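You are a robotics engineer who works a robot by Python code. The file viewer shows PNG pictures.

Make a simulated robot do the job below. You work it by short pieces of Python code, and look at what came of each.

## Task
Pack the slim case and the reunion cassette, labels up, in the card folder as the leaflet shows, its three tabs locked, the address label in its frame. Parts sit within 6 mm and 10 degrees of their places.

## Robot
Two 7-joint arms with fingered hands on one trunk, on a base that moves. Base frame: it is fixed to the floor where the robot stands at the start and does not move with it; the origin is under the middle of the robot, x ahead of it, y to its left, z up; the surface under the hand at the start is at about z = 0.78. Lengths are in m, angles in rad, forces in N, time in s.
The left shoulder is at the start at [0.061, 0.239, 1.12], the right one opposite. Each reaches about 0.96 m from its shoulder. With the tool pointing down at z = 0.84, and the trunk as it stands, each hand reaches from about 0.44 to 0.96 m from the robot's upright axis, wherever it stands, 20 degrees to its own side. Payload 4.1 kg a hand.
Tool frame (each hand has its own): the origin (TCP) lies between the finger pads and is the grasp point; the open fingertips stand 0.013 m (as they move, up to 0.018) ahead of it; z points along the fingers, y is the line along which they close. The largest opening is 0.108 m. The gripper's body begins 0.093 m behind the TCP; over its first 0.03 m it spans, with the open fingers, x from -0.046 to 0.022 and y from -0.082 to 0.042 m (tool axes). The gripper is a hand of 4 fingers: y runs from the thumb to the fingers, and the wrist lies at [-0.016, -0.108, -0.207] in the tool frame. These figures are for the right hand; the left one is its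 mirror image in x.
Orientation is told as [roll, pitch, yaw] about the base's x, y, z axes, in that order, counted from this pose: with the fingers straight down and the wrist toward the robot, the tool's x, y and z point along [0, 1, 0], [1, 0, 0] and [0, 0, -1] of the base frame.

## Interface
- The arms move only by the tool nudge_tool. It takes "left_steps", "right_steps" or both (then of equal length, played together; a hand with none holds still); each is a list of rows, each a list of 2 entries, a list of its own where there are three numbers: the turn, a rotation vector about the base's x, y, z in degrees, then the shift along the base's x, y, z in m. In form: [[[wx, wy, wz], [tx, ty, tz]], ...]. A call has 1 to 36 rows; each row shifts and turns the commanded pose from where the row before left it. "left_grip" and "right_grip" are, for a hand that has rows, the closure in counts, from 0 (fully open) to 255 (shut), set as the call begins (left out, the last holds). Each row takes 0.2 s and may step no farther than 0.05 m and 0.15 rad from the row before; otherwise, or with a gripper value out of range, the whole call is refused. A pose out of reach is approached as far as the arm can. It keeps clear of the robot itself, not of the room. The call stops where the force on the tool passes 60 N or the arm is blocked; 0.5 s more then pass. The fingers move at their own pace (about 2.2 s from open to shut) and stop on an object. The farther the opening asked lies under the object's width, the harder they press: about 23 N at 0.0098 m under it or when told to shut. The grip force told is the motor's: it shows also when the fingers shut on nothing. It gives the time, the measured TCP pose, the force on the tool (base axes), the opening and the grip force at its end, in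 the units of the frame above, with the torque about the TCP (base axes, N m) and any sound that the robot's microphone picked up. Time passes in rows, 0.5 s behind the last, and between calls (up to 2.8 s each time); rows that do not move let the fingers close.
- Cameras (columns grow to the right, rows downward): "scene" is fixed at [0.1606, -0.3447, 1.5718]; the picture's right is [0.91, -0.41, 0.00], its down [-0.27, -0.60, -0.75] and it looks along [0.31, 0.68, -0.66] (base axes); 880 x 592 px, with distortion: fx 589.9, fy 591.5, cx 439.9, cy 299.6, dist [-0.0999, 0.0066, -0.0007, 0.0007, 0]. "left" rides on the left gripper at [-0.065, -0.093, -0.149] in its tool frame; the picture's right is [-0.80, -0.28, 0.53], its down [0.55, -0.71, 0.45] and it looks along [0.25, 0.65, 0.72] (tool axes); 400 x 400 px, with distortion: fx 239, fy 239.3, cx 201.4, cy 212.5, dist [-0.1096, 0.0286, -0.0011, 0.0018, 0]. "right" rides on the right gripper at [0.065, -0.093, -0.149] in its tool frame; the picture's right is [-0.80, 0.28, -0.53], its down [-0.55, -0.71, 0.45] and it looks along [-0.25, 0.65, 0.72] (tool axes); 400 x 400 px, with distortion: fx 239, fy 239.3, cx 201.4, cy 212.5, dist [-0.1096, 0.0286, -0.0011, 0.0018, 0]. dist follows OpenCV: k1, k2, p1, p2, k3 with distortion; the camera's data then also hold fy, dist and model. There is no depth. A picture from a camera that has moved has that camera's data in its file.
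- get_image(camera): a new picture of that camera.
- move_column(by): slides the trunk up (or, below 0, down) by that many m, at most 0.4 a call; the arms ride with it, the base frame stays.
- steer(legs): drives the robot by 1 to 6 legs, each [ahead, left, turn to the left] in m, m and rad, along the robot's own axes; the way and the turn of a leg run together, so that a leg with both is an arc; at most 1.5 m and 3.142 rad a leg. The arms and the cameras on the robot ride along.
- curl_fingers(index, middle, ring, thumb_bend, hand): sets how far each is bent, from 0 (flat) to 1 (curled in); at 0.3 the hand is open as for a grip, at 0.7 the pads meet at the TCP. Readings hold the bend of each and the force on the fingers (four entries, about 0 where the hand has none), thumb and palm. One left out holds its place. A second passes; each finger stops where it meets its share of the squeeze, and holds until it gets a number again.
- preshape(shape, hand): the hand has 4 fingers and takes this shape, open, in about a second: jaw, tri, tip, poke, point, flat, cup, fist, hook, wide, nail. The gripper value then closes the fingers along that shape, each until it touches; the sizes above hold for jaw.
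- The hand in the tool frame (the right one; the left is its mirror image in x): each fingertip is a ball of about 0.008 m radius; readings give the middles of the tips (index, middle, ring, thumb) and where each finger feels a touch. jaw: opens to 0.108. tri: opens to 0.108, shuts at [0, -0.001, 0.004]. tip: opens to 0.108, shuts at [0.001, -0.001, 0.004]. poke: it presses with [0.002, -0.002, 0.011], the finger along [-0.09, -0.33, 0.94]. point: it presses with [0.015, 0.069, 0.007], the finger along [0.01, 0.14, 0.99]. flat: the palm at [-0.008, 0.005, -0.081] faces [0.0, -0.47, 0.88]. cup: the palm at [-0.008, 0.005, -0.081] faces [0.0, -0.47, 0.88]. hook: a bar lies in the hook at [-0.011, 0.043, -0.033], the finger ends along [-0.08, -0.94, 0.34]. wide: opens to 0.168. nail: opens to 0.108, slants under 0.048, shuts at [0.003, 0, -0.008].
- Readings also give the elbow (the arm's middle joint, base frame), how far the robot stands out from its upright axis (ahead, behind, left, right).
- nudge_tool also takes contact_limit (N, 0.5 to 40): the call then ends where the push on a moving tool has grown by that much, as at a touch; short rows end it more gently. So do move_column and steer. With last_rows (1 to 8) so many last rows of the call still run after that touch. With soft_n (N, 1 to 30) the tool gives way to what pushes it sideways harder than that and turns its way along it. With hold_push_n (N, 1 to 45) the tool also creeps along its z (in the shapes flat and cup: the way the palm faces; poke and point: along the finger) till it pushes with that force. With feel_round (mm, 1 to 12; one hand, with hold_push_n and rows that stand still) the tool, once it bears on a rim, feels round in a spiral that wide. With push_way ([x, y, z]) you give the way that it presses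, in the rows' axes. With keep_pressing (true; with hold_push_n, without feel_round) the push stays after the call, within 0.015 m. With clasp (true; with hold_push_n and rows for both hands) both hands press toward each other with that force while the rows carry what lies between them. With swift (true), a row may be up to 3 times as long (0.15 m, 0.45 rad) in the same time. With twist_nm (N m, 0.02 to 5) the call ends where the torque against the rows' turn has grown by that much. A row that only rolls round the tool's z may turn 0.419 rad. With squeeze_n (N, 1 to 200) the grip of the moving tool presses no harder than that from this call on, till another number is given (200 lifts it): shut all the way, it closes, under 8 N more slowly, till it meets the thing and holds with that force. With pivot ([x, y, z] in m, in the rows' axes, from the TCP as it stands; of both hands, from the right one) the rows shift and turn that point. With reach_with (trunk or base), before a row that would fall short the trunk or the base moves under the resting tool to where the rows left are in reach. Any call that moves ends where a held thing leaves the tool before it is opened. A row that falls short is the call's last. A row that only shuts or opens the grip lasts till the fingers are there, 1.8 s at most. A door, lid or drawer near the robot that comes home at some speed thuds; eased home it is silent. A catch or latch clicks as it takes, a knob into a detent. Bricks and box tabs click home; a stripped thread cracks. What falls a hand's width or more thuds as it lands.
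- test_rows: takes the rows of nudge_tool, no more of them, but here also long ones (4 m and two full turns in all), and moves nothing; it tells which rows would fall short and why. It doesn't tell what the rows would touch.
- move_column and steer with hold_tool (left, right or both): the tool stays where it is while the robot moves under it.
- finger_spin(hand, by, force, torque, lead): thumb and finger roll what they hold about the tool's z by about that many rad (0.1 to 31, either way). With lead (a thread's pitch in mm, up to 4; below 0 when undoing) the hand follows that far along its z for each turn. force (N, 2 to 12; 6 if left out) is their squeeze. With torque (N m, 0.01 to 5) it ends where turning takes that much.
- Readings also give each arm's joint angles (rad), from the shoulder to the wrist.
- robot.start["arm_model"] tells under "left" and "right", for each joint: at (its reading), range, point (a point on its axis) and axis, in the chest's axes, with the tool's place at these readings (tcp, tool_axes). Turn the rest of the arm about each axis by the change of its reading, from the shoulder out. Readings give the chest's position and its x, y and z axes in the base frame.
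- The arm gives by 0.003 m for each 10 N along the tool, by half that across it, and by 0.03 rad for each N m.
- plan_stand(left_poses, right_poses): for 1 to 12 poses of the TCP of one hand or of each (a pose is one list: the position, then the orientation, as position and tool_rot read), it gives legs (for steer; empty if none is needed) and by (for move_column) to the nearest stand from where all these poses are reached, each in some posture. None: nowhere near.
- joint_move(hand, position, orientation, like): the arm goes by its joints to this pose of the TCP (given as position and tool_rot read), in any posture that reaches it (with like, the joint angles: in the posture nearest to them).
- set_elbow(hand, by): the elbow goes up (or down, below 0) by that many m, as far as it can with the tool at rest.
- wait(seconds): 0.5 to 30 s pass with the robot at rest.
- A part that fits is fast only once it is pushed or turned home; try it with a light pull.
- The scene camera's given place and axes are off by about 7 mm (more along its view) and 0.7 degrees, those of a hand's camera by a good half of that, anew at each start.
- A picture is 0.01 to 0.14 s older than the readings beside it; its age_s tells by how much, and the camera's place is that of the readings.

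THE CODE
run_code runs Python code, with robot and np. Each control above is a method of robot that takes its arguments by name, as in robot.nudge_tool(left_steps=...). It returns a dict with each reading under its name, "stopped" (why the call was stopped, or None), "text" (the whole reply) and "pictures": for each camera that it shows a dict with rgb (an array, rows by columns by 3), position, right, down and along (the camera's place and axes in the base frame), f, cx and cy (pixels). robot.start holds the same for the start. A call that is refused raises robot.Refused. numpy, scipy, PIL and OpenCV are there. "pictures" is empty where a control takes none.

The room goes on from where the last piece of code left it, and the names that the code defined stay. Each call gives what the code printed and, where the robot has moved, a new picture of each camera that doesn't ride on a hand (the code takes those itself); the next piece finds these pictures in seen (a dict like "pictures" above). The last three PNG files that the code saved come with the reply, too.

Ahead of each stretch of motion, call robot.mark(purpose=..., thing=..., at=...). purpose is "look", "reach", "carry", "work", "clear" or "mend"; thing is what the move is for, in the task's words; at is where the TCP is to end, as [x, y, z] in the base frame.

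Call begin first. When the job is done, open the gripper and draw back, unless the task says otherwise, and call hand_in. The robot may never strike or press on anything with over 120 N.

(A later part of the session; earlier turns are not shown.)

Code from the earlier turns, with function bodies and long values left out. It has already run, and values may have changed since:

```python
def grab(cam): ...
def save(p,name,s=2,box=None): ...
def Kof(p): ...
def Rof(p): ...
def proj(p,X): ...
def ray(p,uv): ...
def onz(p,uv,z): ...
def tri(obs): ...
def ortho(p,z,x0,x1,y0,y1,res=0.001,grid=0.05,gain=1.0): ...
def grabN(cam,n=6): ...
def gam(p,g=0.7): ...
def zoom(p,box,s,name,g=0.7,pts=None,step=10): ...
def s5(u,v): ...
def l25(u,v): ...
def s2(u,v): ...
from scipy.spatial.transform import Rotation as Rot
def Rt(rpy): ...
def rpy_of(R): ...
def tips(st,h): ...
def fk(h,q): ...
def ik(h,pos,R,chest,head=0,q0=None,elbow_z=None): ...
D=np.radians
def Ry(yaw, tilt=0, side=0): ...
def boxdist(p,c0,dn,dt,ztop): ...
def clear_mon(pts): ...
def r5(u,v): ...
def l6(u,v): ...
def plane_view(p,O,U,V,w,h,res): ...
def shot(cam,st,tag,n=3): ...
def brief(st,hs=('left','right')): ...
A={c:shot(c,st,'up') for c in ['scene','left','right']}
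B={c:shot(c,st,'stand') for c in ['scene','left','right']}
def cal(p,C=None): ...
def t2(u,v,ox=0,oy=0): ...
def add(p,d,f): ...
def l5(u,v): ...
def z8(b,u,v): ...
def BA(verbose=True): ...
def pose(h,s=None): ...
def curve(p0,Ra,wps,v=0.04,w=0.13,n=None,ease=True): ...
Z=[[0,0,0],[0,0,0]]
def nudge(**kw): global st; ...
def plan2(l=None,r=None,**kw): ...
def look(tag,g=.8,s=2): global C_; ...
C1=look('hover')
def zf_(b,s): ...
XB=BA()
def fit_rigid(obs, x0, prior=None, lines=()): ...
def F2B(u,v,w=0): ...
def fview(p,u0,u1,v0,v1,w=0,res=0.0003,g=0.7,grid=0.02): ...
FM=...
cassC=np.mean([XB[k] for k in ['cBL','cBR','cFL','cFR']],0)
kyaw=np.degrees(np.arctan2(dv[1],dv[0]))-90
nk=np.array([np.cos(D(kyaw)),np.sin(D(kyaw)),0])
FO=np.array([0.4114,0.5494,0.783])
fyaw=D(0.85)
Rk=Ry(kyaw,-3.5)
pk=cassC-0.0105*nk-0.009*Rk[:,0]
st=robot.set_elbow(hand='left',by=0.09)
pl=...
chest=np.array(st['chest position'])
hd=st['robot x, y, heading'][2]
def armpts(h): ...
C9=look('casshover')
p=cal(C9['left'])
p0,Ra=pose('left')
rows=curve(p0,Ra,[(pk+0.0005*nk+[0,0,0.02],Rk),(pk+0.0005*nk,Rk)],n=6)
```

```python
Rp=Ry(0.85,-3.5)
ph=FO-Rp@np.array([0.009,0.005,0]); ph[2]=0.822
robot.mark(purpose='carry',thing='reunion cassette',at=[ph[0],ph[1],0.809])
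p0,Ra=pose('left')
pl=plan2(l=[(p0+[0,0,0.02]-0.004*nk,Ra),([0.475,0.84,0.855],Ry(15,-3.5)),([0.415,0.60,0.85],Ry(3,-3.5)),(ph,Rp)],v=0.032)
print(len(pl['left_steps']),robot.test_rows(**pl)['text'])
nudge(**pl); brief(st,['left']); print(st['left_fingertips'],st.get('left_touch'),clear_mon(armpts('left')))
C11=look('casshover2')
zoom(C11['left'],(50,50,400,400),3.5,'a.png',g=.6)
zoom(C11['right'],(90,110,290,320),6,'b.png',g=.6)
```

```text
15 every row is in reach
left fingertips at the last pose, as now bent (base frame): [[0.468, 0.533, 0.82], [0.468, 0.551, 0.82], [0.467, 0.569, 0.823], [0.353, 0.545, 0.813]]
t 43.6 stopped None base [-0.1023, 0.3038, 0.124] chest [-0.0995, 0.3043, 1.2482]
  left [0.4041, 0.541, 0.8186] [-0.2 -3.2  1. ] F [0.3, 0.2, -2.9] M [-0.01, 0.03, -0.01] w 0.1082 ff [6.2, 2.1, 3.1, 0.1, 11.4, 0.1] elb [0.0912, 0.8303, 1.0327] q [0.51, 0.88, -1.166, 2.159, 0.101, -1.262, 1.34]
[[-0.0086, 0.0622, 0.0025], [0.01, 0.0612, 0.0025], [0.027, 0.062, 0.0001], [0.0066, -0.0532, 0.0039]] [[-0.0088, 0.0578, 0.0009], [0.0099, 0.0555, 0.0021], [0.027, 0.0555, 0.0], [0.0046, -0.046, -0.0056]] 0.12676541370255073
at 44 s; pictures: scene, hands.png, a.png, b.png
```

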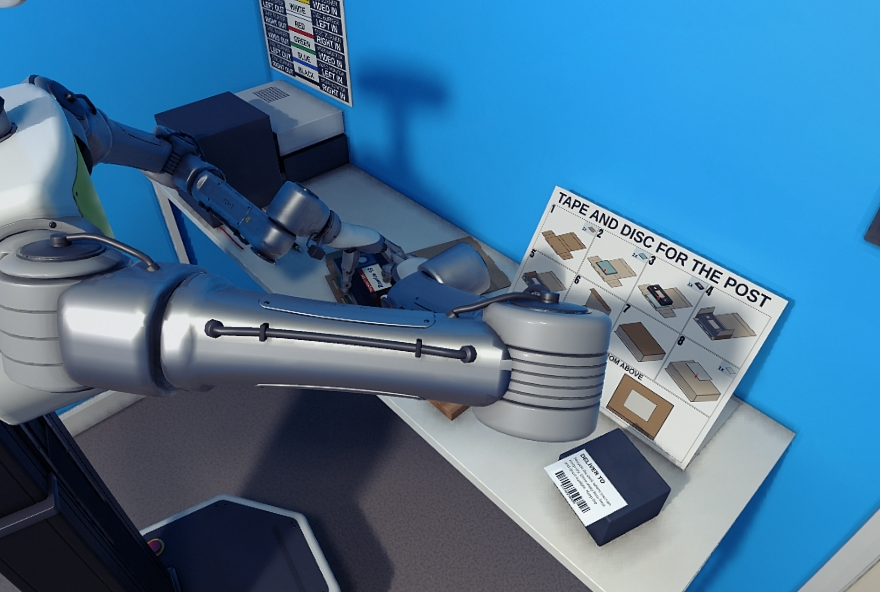

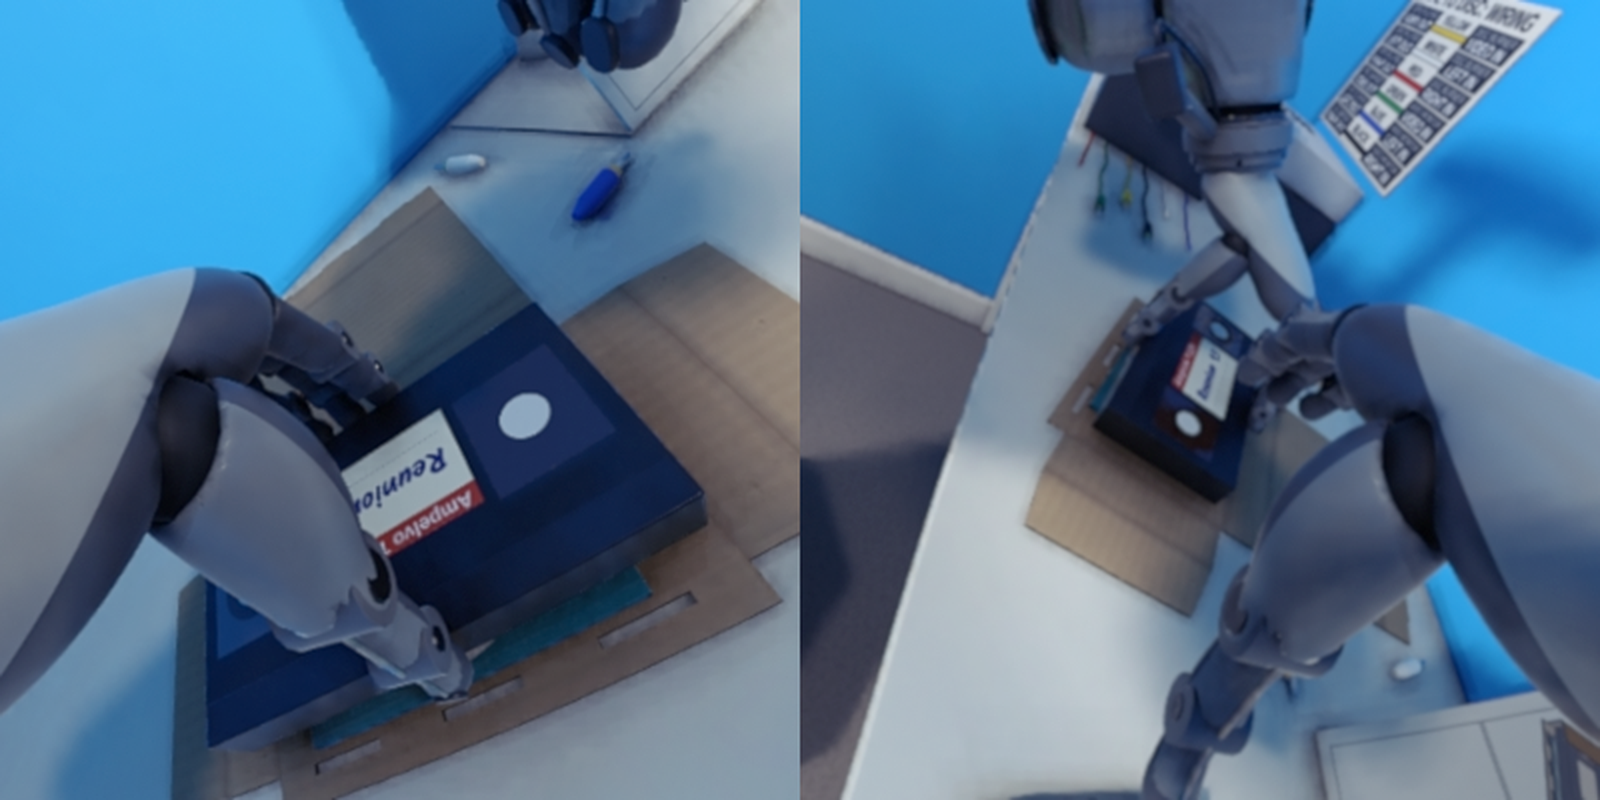

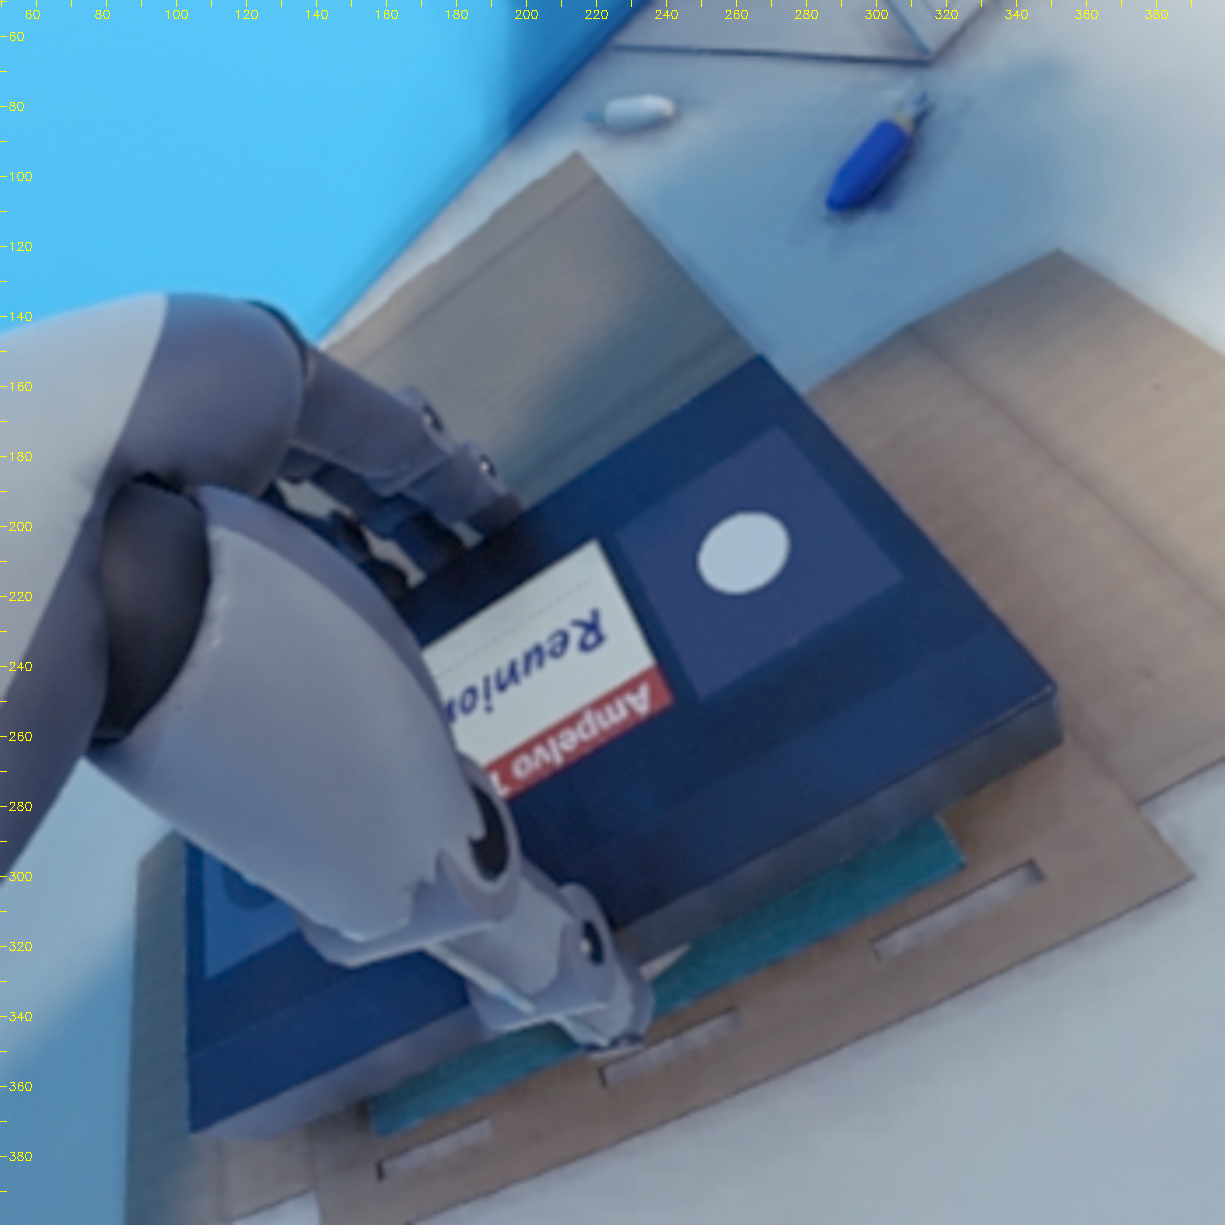

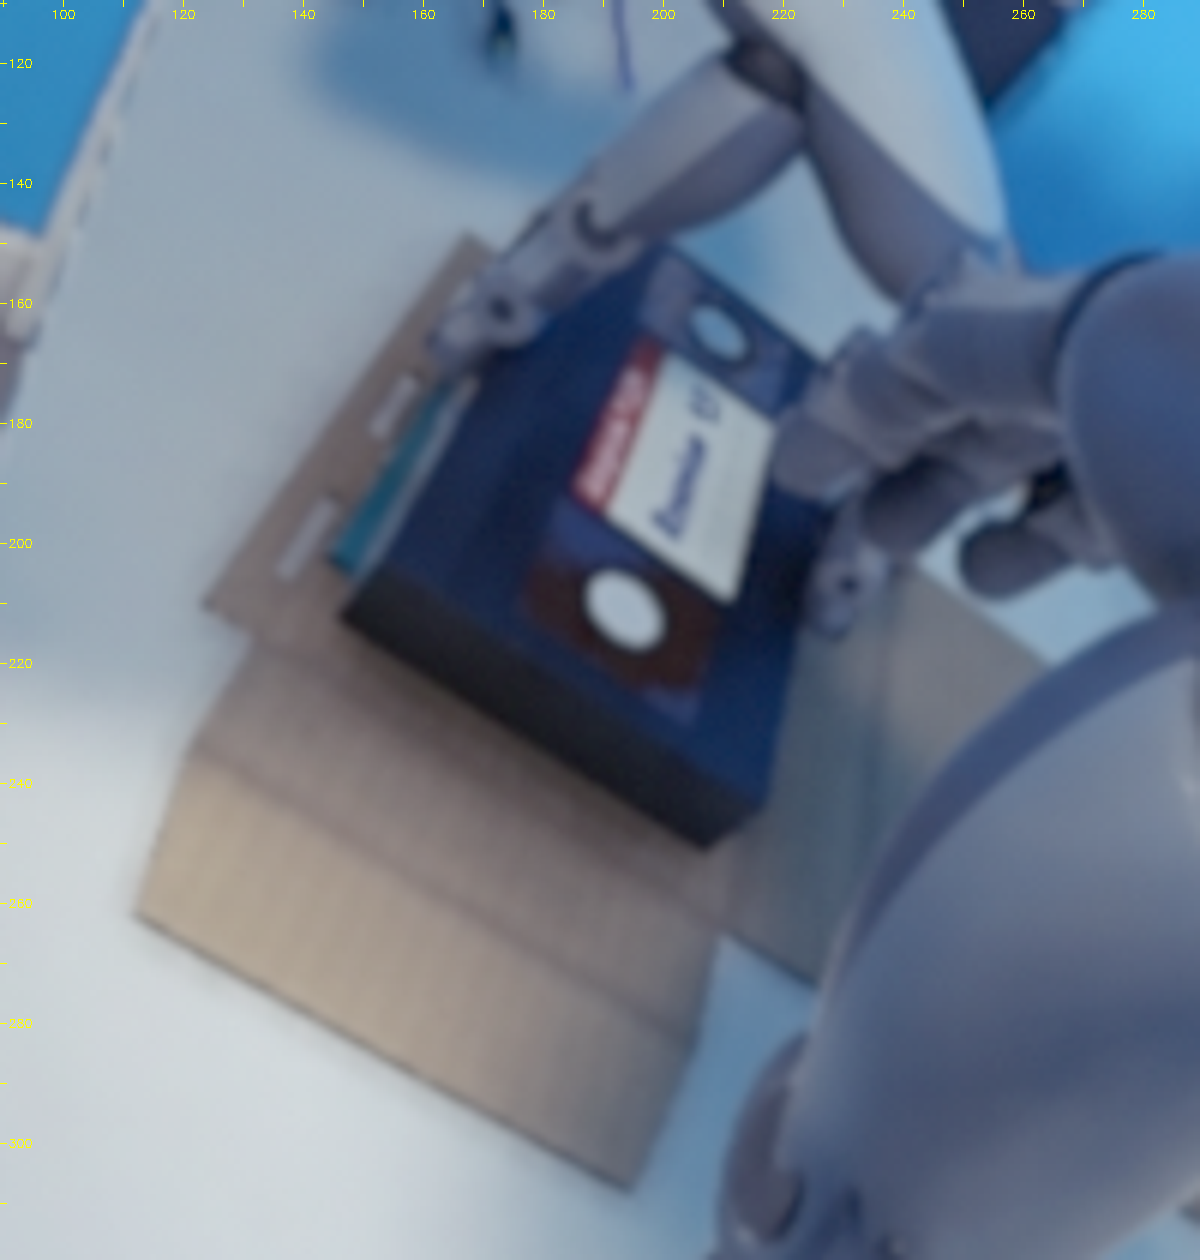

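```python
KM=dict(BR=(.051,-.093,0),FR=(-.051,-.093,0),FL=(-.051,.093,0),BL=(.051,.093,0),FRb=(-.051,-.093,-.025),BRb=(.051,-.093,-.025),hubR=(.0032,-.064,0),hubL=(.0032,.064,0))
f=zf_((50,50),3.5);p=C11['left']; g=zf_((90,110),6);q=C11['right']
oL=[(p,KM['BR'],f(761,352)),(p,KM['FR'],f(1057,688)),(p,KM['FL'],f(190,1133)),(p,KM['FRb'],f(1064,741)),(p,KM['hubR'],f(744,552))]
oR=[(q,KM['FRb'],g(337,617)),(q,KM['BRb'],g(708,853)),(q,KM['BR'],g(770,805)),(q,KM['hubR'],g(625,609)),(q,KM['hubL'],g(719,332))]
x0=np.array([.411,.549,.823,0,0,0])
for o in [oL,oR,oL+oR]:
    xk,r=fit_rigid(o,x0);print(xk[:3].round(4),np.degrees(xk[3:]).round(1),r)
fL=[(p,FM['frR'],f(1196,877)),(p,FM['wRf'],f(1137,805)),(p,FM['fRb'],f(1059,247)),(p,FM['lidR'],f(578,149)),(p,FM['sR2'],f(1040,869)),(p,FM['sR1'],f(875,950)),(p,FM['sM2'],f(738,1016)),(p,FM['sM1'],f(601,1078)),(p,FM['sL1'],f(379,1172)),(p,FM['fLb'],f(138,862))]
fR=[(q,FM['frR'],g(201,605)),(q,FM['frL'],g(468,231)),(q,FM['fRf'],g(133,912)),(q,FM['fRb'],g(632,1190)),(q,FM['backR'],g(721,930))]
for o in [fL,fR,fL+fR]:
    xf,r=fit_rigid(o,np.array([*FO,fyaw,0,0]),prior=np.array([1,1,1,1,.003,.003]));print(xf[:3].round(4),np.degrees(xf[3:]).round(1),r)
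```

```text
[0.4096 0.5487 0.8211] [ 1.7 -0.1  2.2] [-0.  -0.3  0.1 -0.6  0.1  0.  -0.3  0.5  0.1  0.4]
[0.4096 0.5504 0.822 ] [1.6 0.1 2. ] [-0.1  0.3 -0.4 -0.   0.1 -0.1  0.4 -0.3  0.   0.1]
[0.4092 0.549  0.8218] [1.4 0.1 1.5] [-0.4 -1.1 -0.1 -0.4 -0.3  0.2  0.1  0.7 -0.6  0.1 -0.8  0.6 -0.7  0.5
 -0.2  0.3 -0.  -0.1 -0.4  0.6]
[0.412  0.5487 0.7841] [ 0.7  0.1 -0. ] [-1.1  0.4 -0.8  0.2  0.  -0.5 -0.2 -0.2  0.4 -0.2  1.4 -0.1  0.4  0.2
  0.5  0.1 -0.5  0.2 -0.3 -0.6  0.  -0.   0.  -0.   0.4 -0.2]
[0.4127 0.5491 0.7817] [ 0.6 -0.   0. ] [ 0.2 -0.8 -0.4  0.3  0.3  0.2 -0.2  0.4 -0.1 -0.1  0.  -0.  -0.  -0.
 -0.1  0.1]
[0.4121 0.5486 0.7835] [0.7 0.  0. ] [-1.2  0.4 -0.8  0.3  0.1  0.  -0.  -0.1  0.4 -0.2  1.6 -0.2  0.7  0.
  0.9 -0.2 -0.1 -0.  -0.  -0.7  0.3 -1.6 -0.2 -0.5  0.4 -0.3  0.3  0.1
  0.3 -0.5  0.  -0.   0.  -0.   0.2  0.2]
at 44 s; pictures: none, as the robot has not moved
```

```python
FO=np.array([0.412,0.5488,0.783]); fyaw=D(0.7)
p0,Ra=pose('left')
dR=Rot.from_euler('z',D(-0.8))*Rot.from_euler('x',D(-1.9))
cpos=np.array([0.4094,0.549,0.8215]); tgt=np.array([FO[0],FO[1],0.8175])
p1=tgt+dR.apply(p0-cpos); R1=dR.as_matrix()@Ra
robot.mark(purpose='carry',thing='reunion cassette',at=[p1[0],p1[1],0.81])
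rows=curve(p0,Ra,[(p1,R1)],n=2)+[[[0,0,0],[0,0,-0.002]]]*6
nudge(left_steps=rows,contact_limit=3.5); brief(st,['left']); print(tips(st,'left').round(4),st.get('left_touch'))
C12=look('cassdown')
zoom(C12['left'],(50,50,400,400),3.5,'a.png',g=.6,pts=proj(cal(C12['left']),[F2B(*KM[k][:2],0.0302+KM[k][2]) for k in KM]+[F2B(*FM[k]) for k in FM]))
```

```text
t 45.5 stopped stopped in row 7 (left hand): the force on the tool changed by as much as was asked; the commanded pose now lies on the row's line, as far along as the tool got base [-0.1023, 0.3038, 0.124] chest [-0.0997, 0.3041, 1.2482]
  left [0.4082, 0.5387, 0.8092] [-1.8 -3.4  0.2] F [0.3, -0.2, -0.6] M [-0.04, -0.04, -0.04] w 0.1082 ff [5.7, 2.0, 3.8, 0.0, 11.7, 0.1] elb [0.0815, 0.8321, 1.0275] q [0.492, 0.881, -1.157, 2.131, 0.099, -1.196, 1.335]
[[0.4699 0.5307 0.8107]
 [0.4699 0.5485 0.8098]
 [0.4698 0.567  0.8122]
 [0.3553 0.545  0.8019]] [[-0.0091, 0.0567, 0.0004], [0.0089, 0.0558, 0.0021], [0.0286, 0.0555, 0.0002], [0.0055, -0.0463, -0.0039]]
at 46 s; pictures: scene, hands.png, a.png
```

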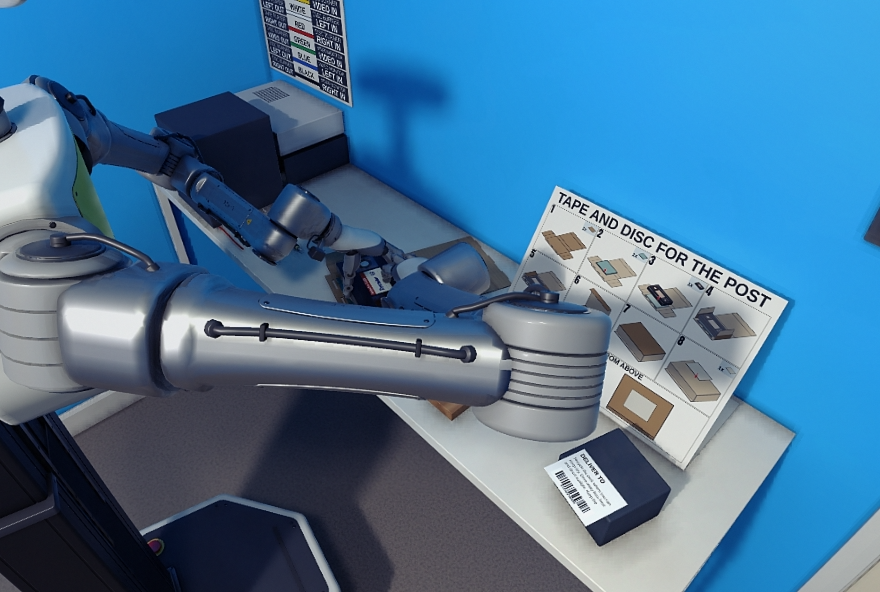

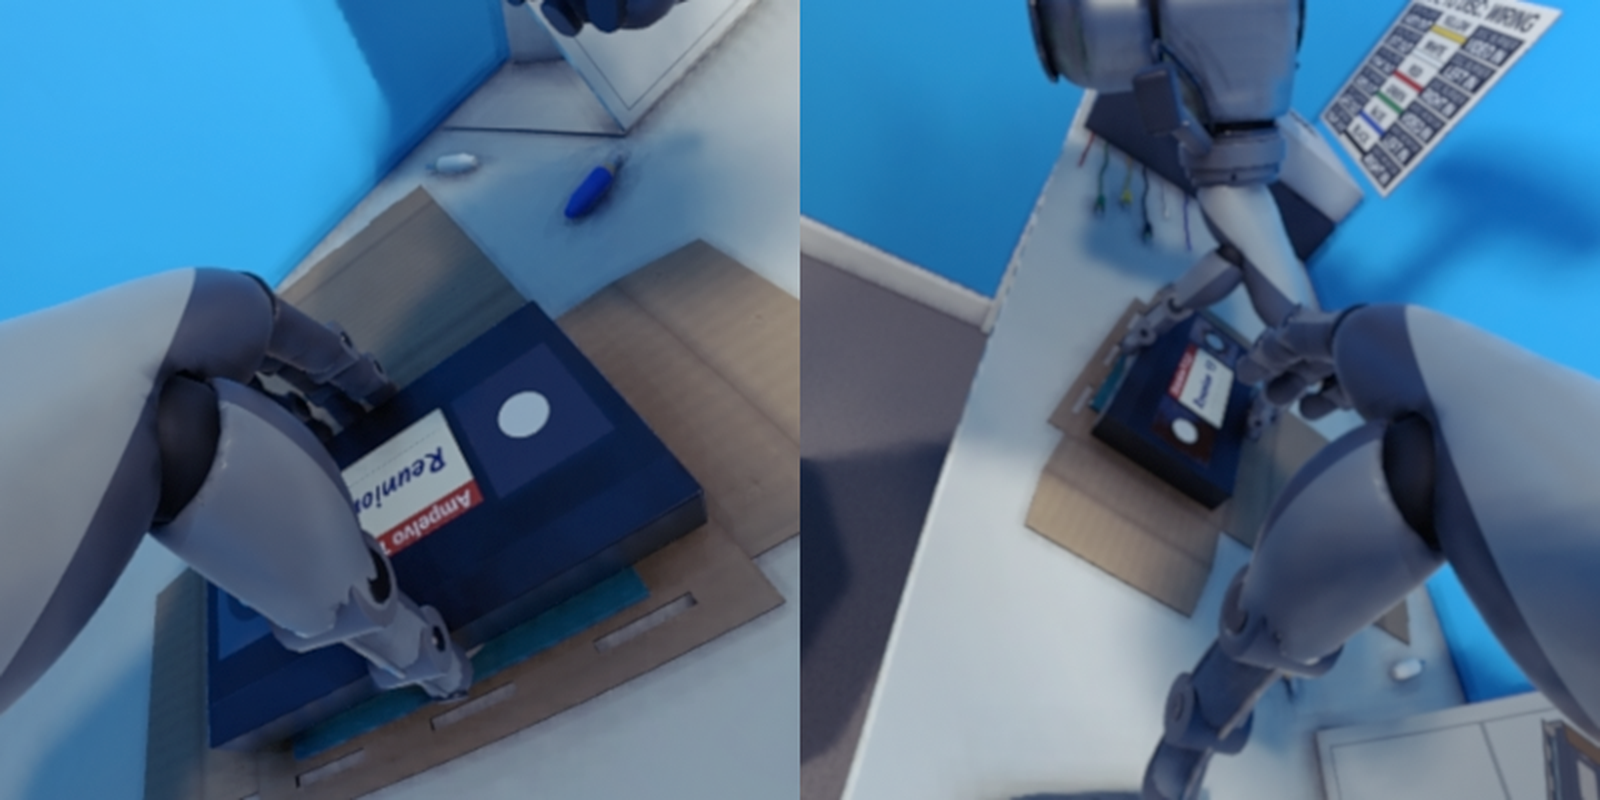

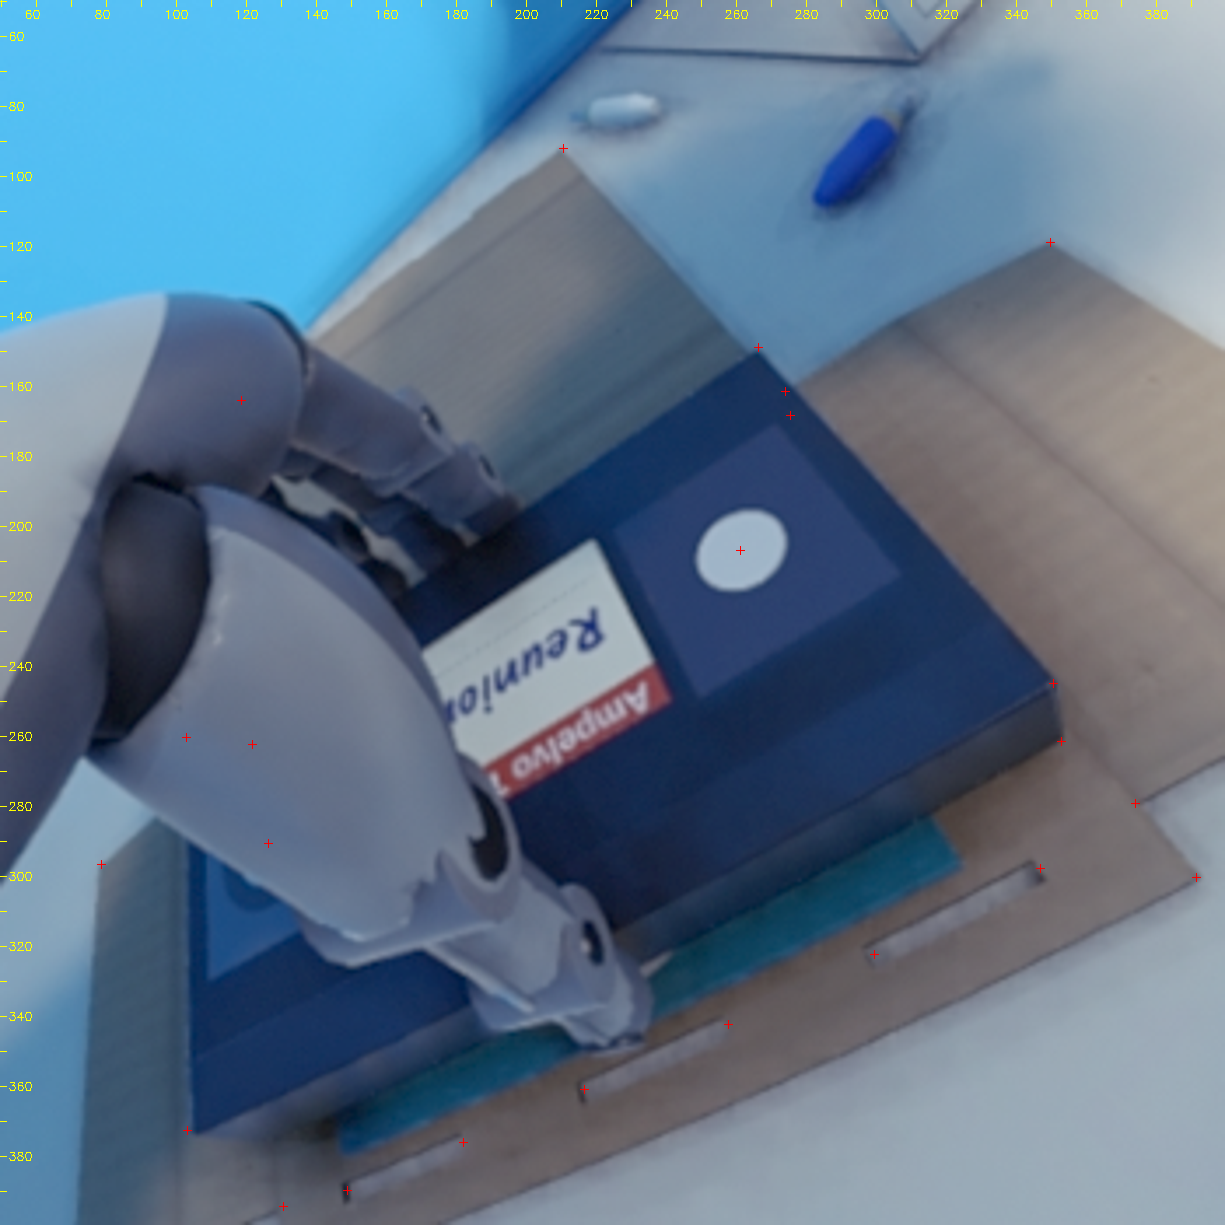

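```python
robot.mark(purpose='reach',thing='right wing of the card folder',at=[0.412,0.39,0.83])
st=robot.preshape(shape='nail',hand='right'); print(st['right_fingertips'],st['right_bend'],st['right_grip_width'])
Rw=Ry(90.7,-10)
nudge(**plan2(r=[([0.414,0.375,0.835],Rw)],v=0.015),right_grip=160); brief(st); print(st['right_fingertips'],st['right_bend'],tips(st,'right').round(4))
C13=look('nail')
zoom(C13['left'],(220,0,400,180),6,'a.png',g=.6,pts=proj(cal(C13['left']),tips(st,'right')))
zoom(C13['right'],(100,160,300,360),6,'b.png',g=.6,pts=proj(cal(C13['right']),tips(st,'right')))
```

```text
[[-0.0001, 0.0623, 0.0034], [-0.0096, -0.0029, -0.0472], [-0.0275, -0.0085, -0.054], [-0.0074, -0.0611, 0.0014]] [0.3, 0.91, 0.92, 0.29] 0.1008
t 48.0 stopped None base [-0.1023, 0.3038, 0.124] chest [-0.0996, 0.3043, 1.2482]
  left [0.4083, 0.5389, 0.8092] [-1.7 -3.4  0.4] F [0.2, -0.1, -1.7] M [0.01, -0.04, 0.02] w 0.109 ff [5.9, 2.1, 4.0, 0.0, 12.1, 0.0] elb [0.079, 0.8316, 1.0288] q [0.492, 0.88, -1.157, 2.131, 0.098, -1.197, 1.335]
  right [0.4149, 0.3747, 0.8378] [ -0.1 -10.1  90.7] F [-0.3, 0.2, 0.3] M [0.01, -0.01, -0.02] w 0.0458 ff [0.1, 0.0, 0.0, 0.1, 0.0, 0.0] elb [0.3568, -0.0658, 1.1758] q [1.189, 0.799, -1.74, 1.958, 0.944, -0.269, 0.223]
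[[0.0014, 0.0257, -0.0082], [-0.0084, -0.0045, -0.0516], [-0.0267, -0.0077, -0.0614], [-0.0016, -0.0316, -0.0057]] [0.63, 0.94, 0.96, 0.31] [[0.4132 0.3985 0.8504]
 [0.4234 0.3613 0.8878]
 [0.4418 0.3567 0.8969]
 [0.4169 0.3426 0.8379]]
at 48 s; pictures: scene, hands.png, a.png, b.png
```

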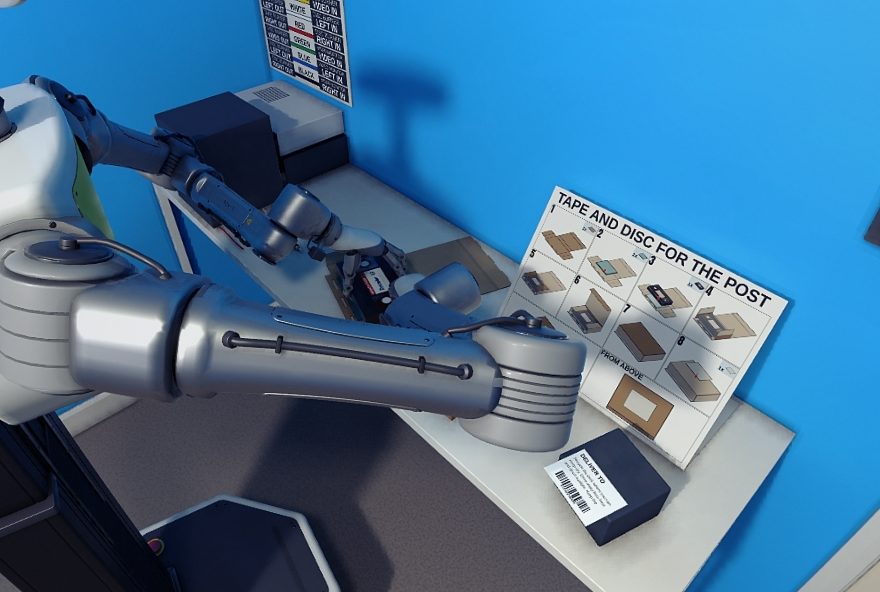

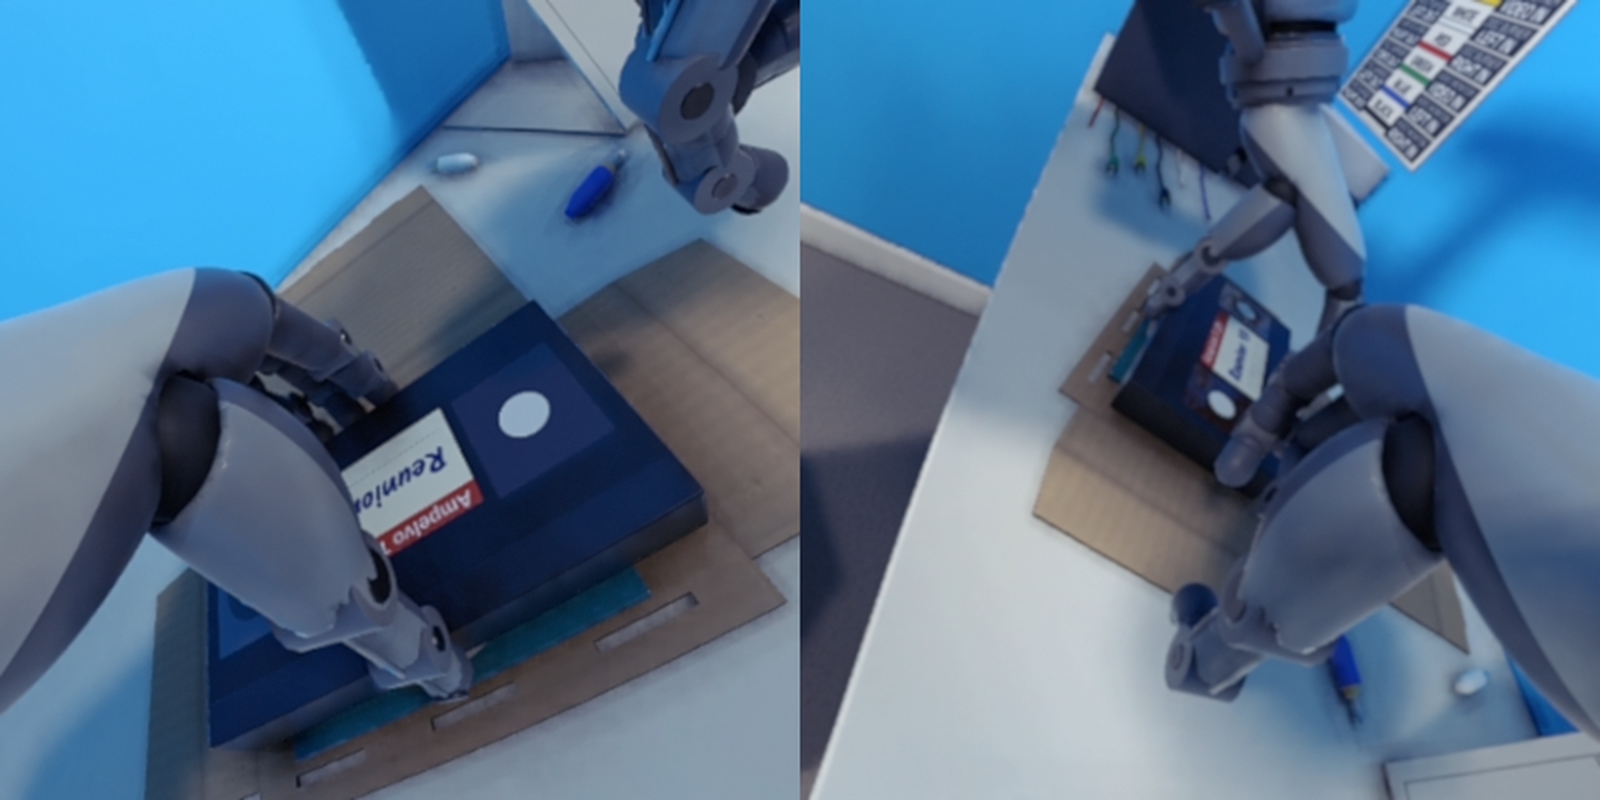

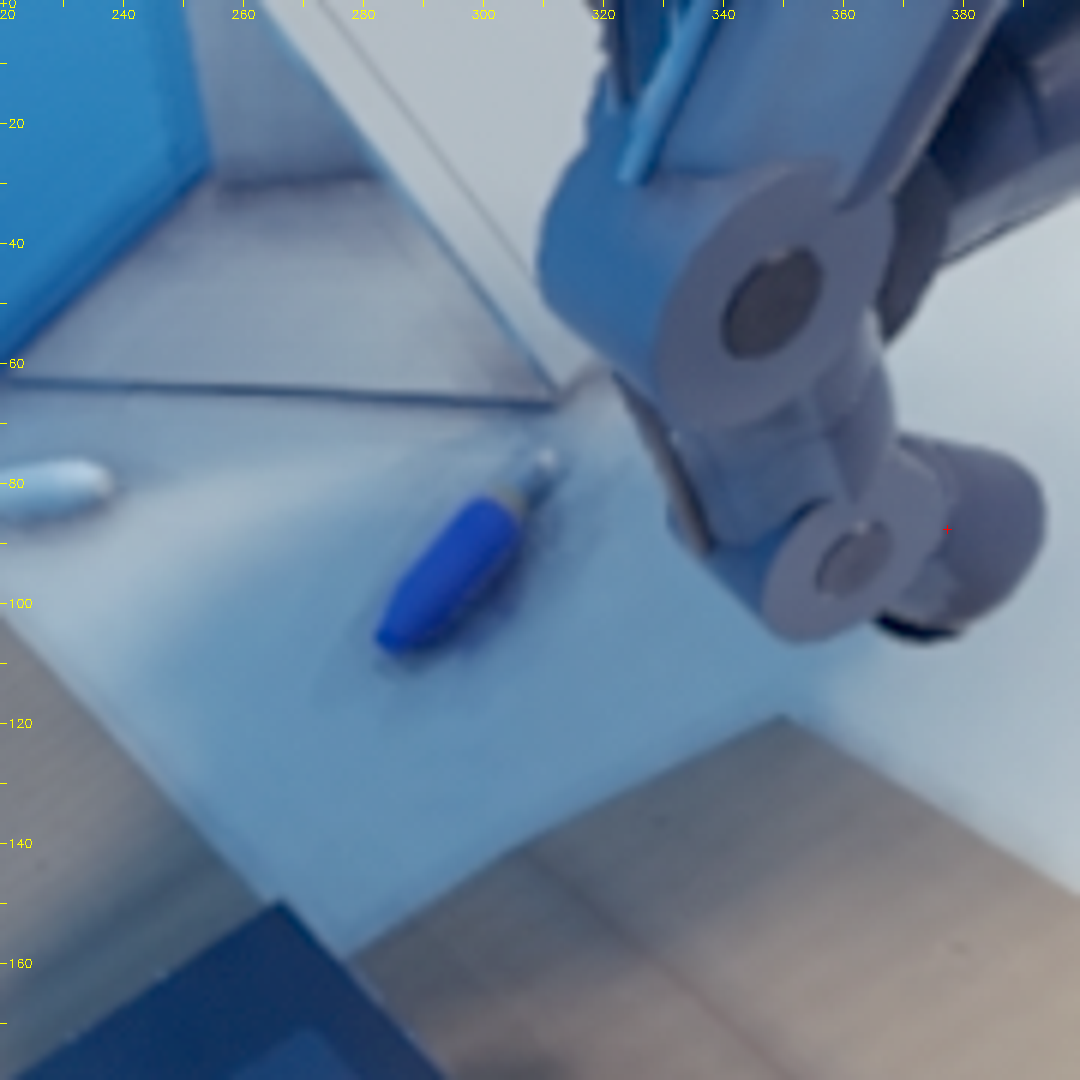

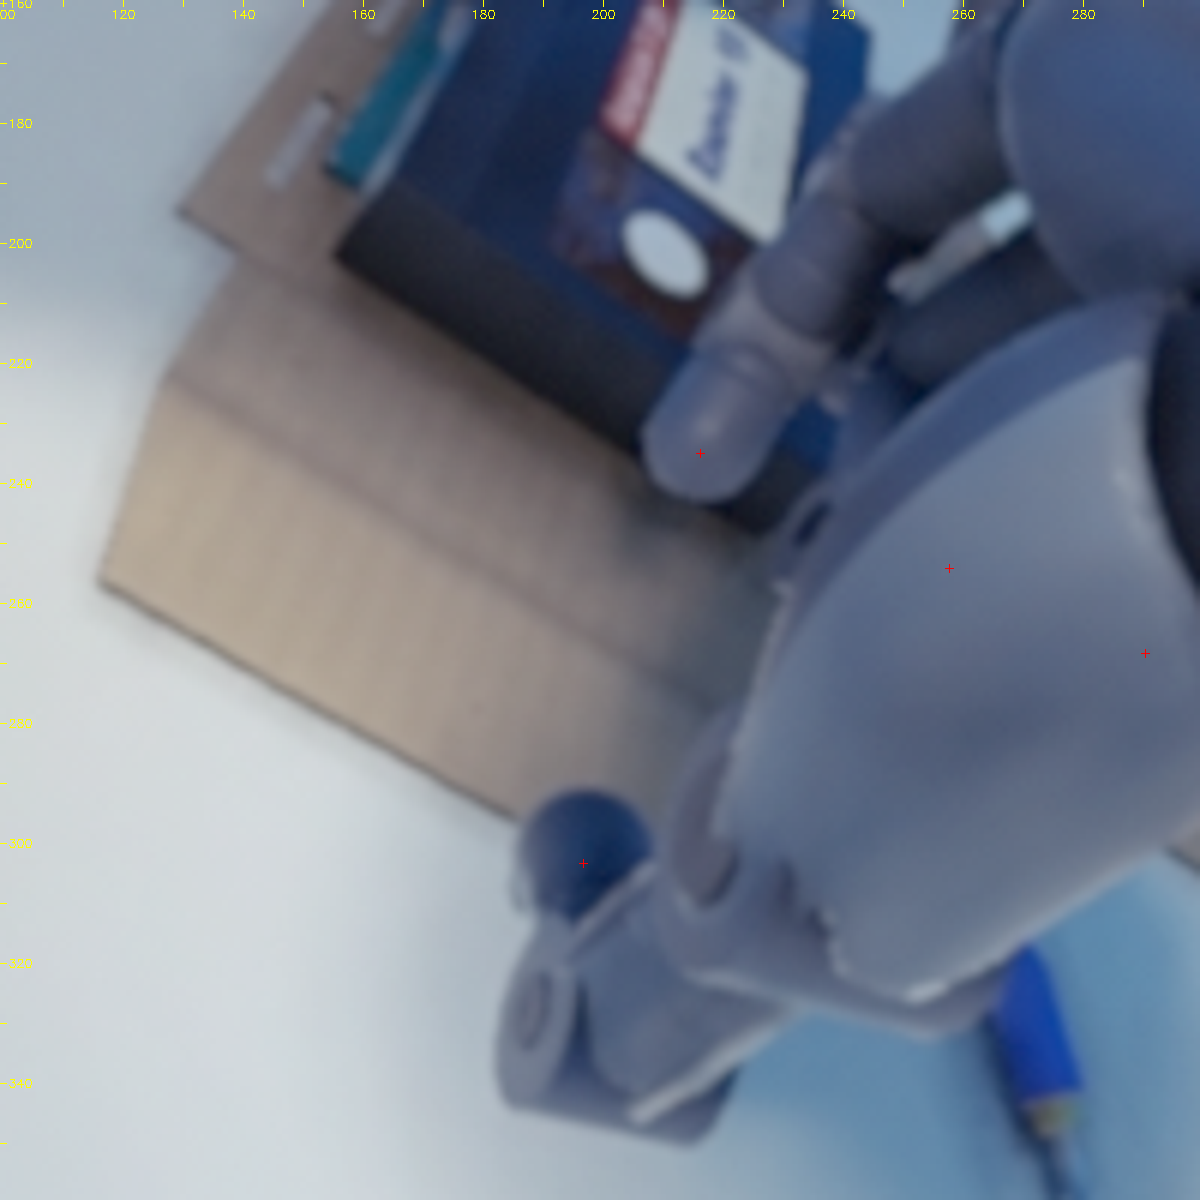

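```python
robot.mark(purpose='work',thing='reunion cassette (hold down)',at=st['left_position'])
nudge(left_steps=[Z]*3,hold_push_n=5,keep_pressing=True); brief(st,['left'])
def B2F(X):
    d=np.atleast_2d(X)-FO; c,s=np.cos(fyaw),np.sin(fyaw)
    return np.stack([d[:,0]*c+d[:,1]*s,-d[:,0]*s+d[:,1]*c,d[:,2]],1)
def ft(h): return (B2F(tips(st,h))*1000).round(1).tolist()
Rw=Ry(90.7,-11)
th=np.array([-0.001,-0.021,-0.006])
p1=F2B(0,-0.184,0.017)-Rw@th
robot.mark(purpose='reach',thing='right wing of the card folder',at=(p1-[0,0,0.008]).tolist())
p0,Ra=pose('right')
nudge(right_steps=curve(p0,Ra,[(p1+[0,0,0.012],Rw),(p1,Rw)],n=4),right_grip=205); brief(st); print(st['right_fingertips'],ft('right'))
nudge(right_steps=[[[0,0,0],[0,0,-0.002]]]*7,contact_limit=2); brief(st); print(st['right_fingertips'],ft('right'),st.get('right_touch'))
C14=look('naildown')
```

```text
t 49.1 stopped None base [-0.1023, 0.3038, 0.124] chest [-0.0998, 0.3042, 1.2482]
  left [0.4082, 0.5387, 0.8087] [-1.7 -3.5  0.2] F [-0.4, 0.5, 3.5] M [0.03, -0.02, -0.02] w 0.1091 ff [6.0, 2.0, 4.4, 0.0, 12.3, 0.0] elb [0.079, 0.8316, 1.0288] q [0.492, 0.88, -1.157, 2.129, 0.098, -1.197, 1.333]
t 50.4 stopped None base [-0.1023, 0.3038, 0.124] chest [-0.1, 0.3042, 1.2482]
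  left [0.408, 0.5387, 0.8088] [-1.7 -3.5  0.2] F [0.4, 0.5, 2.5] M [0.05, -0.03, 0.0] w 0.1089 ff [5.7, 2.1, 4.6, 0.0, 12.1, 0.1] elb [0.079, 0.8316, 1.0288] q [0.49, 0.88, -1.157, 2.129, 0.098, -1.196, 1.333]
  right [0.4125, 0.3875, 0.799] [  0.1 -10.9  90.8] F [-0.9, 0.1, 1.0] M [-0.02, 0.03, -0.03] w 0.019 ff [0.0, 0.0, 0.1, 0.0, 0.0, 0.0] elb [0.3552, -0.0511, 1.145] q [1.115, 0.733, -1.733, 1.868, 0.909, -0.241, 0.201]
[[0.0024, 0.0145, -0.0096], [-0.0096, -0.0041, -0.0544], [-0.0271, -0.0077, -0.062], [0.0007, -0.0148, -0.0099]] [[-3.9, -148.9, 28.2], [8.2, -175.6, 68.6], [25.7, -180.6, 75.4], [-2.1, -177.7, 22.9]]
t 52.3 stopped None base [-0.1023, 0.3038, 0.124] chest [-0.1, 0.3042, 1.2482]
  left [0.408, 0.5386, 0.8088] [-1.7 -3.5  0.2] F [0.9, 0.6, 3.0] M [-0.02, -0.03, -0.04] w 0.1085 ff [5.7, 1.8, 4.5, 0.1, 11.9, 0.0] elb [0.079, 0.8316, 1.0288] q [0.49, 0.88, -1.157, 2.129, 0.098, -1.196, 1.333]
  right [0.4133, 0.3869, 0.785] [  0.1 -10.9  90.8] F [0.4, 0.5, 0.4] M [-0.01, 0.0, -0.02] w 0.0195 ff [0.0, 0.0, 0.1, 0.0, 0.0, 0.0] elb [0.3557, -0.0515, 1.136] q [1.096, 0.717, -1.738, 1.836, 0.904, -0.227, 0.187]
[[0.0018, 0.018, -0.0068], [-0.0083, -0.0049, -0.0511], [-0.0268, -0.0078, -0.0588], [0.0003, -0.0195, -0.0075]] [[-2.5, -145.5, 12.1], [7.7, -176.4, 51.2], [26.2, -180.7, 58.2], [-0.9, -182.5, 5.7]] None
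at 52 s; pictures: scene, hands.png
```

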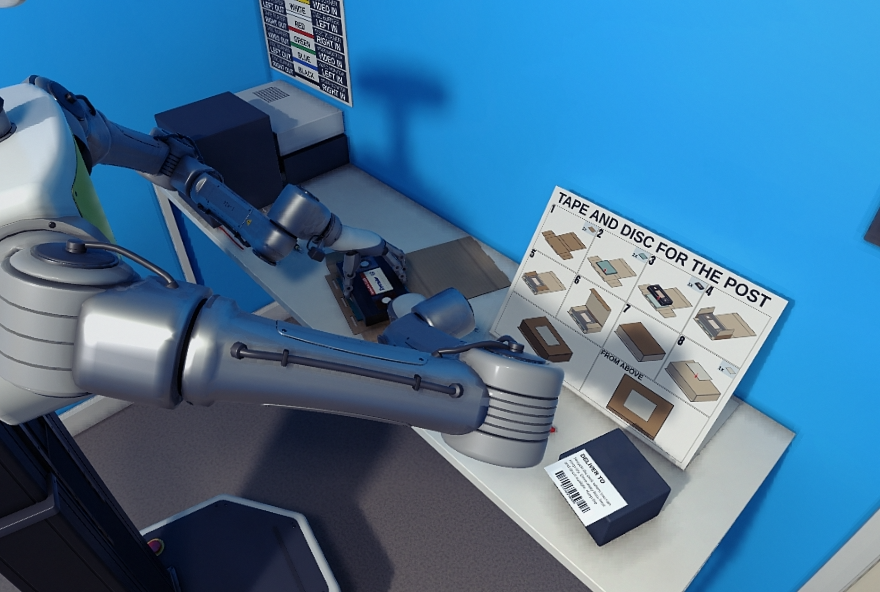

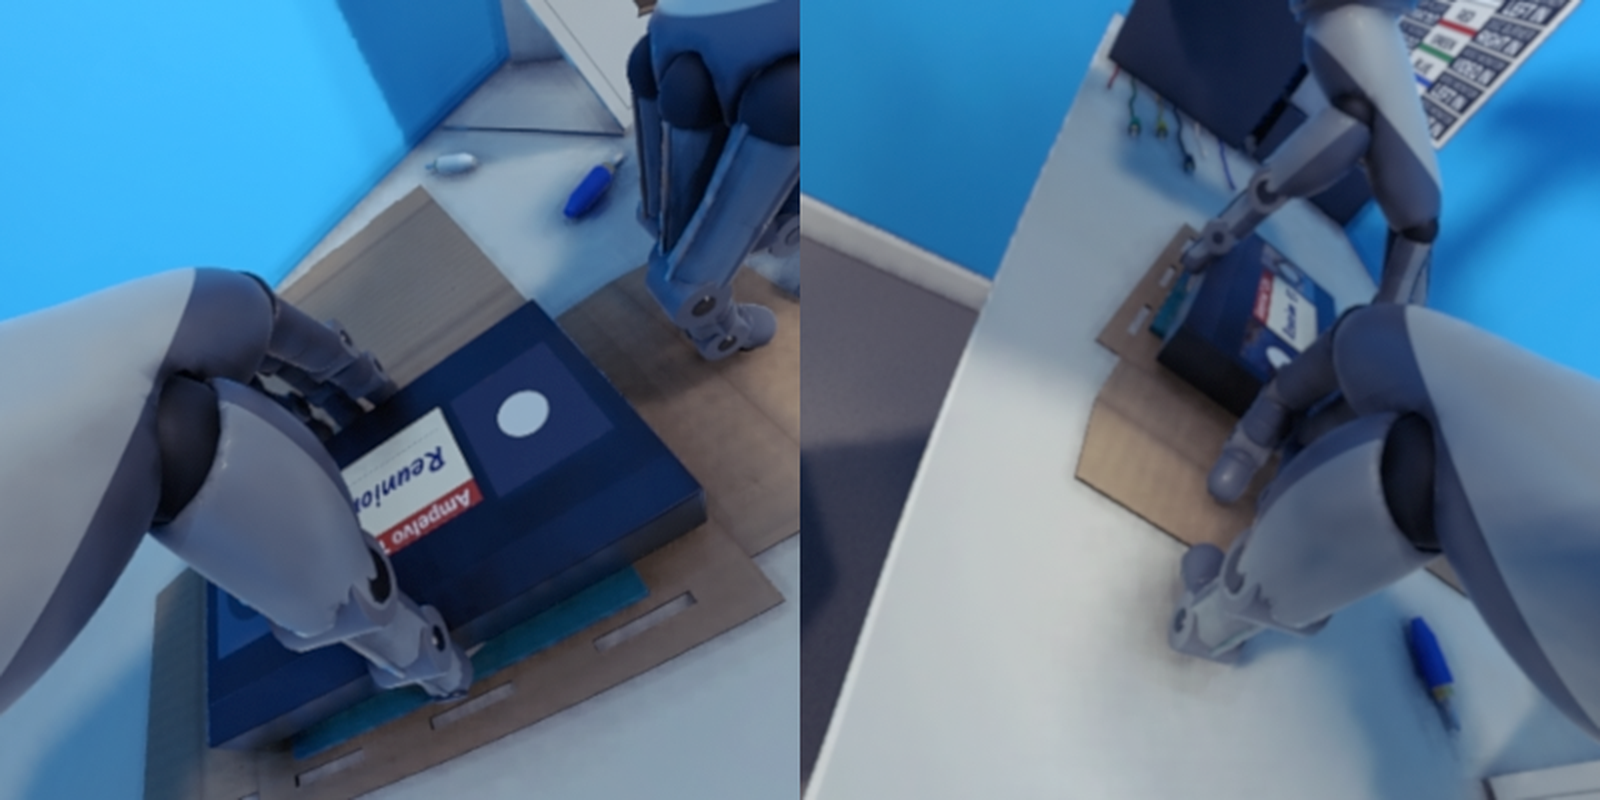

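```python
nudge(right_steps=[[[0,0,0],[0,0,-0.001]]]*7,contact_limit=2); brief(st); print(st['right_fingertips'],ft('right'),st.get('right_touch'))
def tch(h):
    p,R=pose(h); return [None if t is None else (B2F(p+R@np.array(t))[0]*1000).round(1).tolist() for t in (st.get(h+'_touch') or [])]
print(tch('right'))
```

```text
t 53.5 stopped stopped in row 3 (right hand): the force on the tool changed by as much as was asked; the commanded pose now lies on the row's line, as far along as the tool got base [-0.1023, 0.3038, 0.124] chest [-0.1, 0.3042, 1.2482]
  left [0.408, 0.5386, 0.8088] [-1.7 -3.4  0.3] F [-0.3, 1.1, 2.4] M [0.01, 0.02, -0.03] w 0.1089 ff [5.3, 1.9, 4.5, 0.0, 11.7, 0.1] elb [0.079, 0.8316, 1.0288] q [0.49, 0.88, -1.157, 2.129, 0.098, -1.196, 1.333]
  right [0.4131, 0.3879, 0.7829] [  0.1 -10.9  90.8] F [0.4, -0.2, 0.1] M [0.01, -0.01, 0.0] w 0.0196 ff [0.1, 0.0, 0.0, 0.1, 0.4, 0.1] elb [0.3548, -0.047, 1.1328] q [1.098, 0.716, -1.742, 1.834, 0.906, -0.225, 0.185]
[[0.0018, 0.018, -0.0068], [-0.0083, -0.0049, -0.0511], [-0.0268, -0.0078, -0.0588], [0.0002, -0.0192, -0.0089]] [[-2.7, -144.5, 10.0], [7.5, -175.4, 49.1], [26.0, -179.7, 56.1], [-1.0, -181.4, 5.0]] [None, None, None, [0.0043, -0.024, -0.0008]]
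[None, None, None, [-5.1, -184.6, -3.9]]
at 53 s; pictures: scene
```

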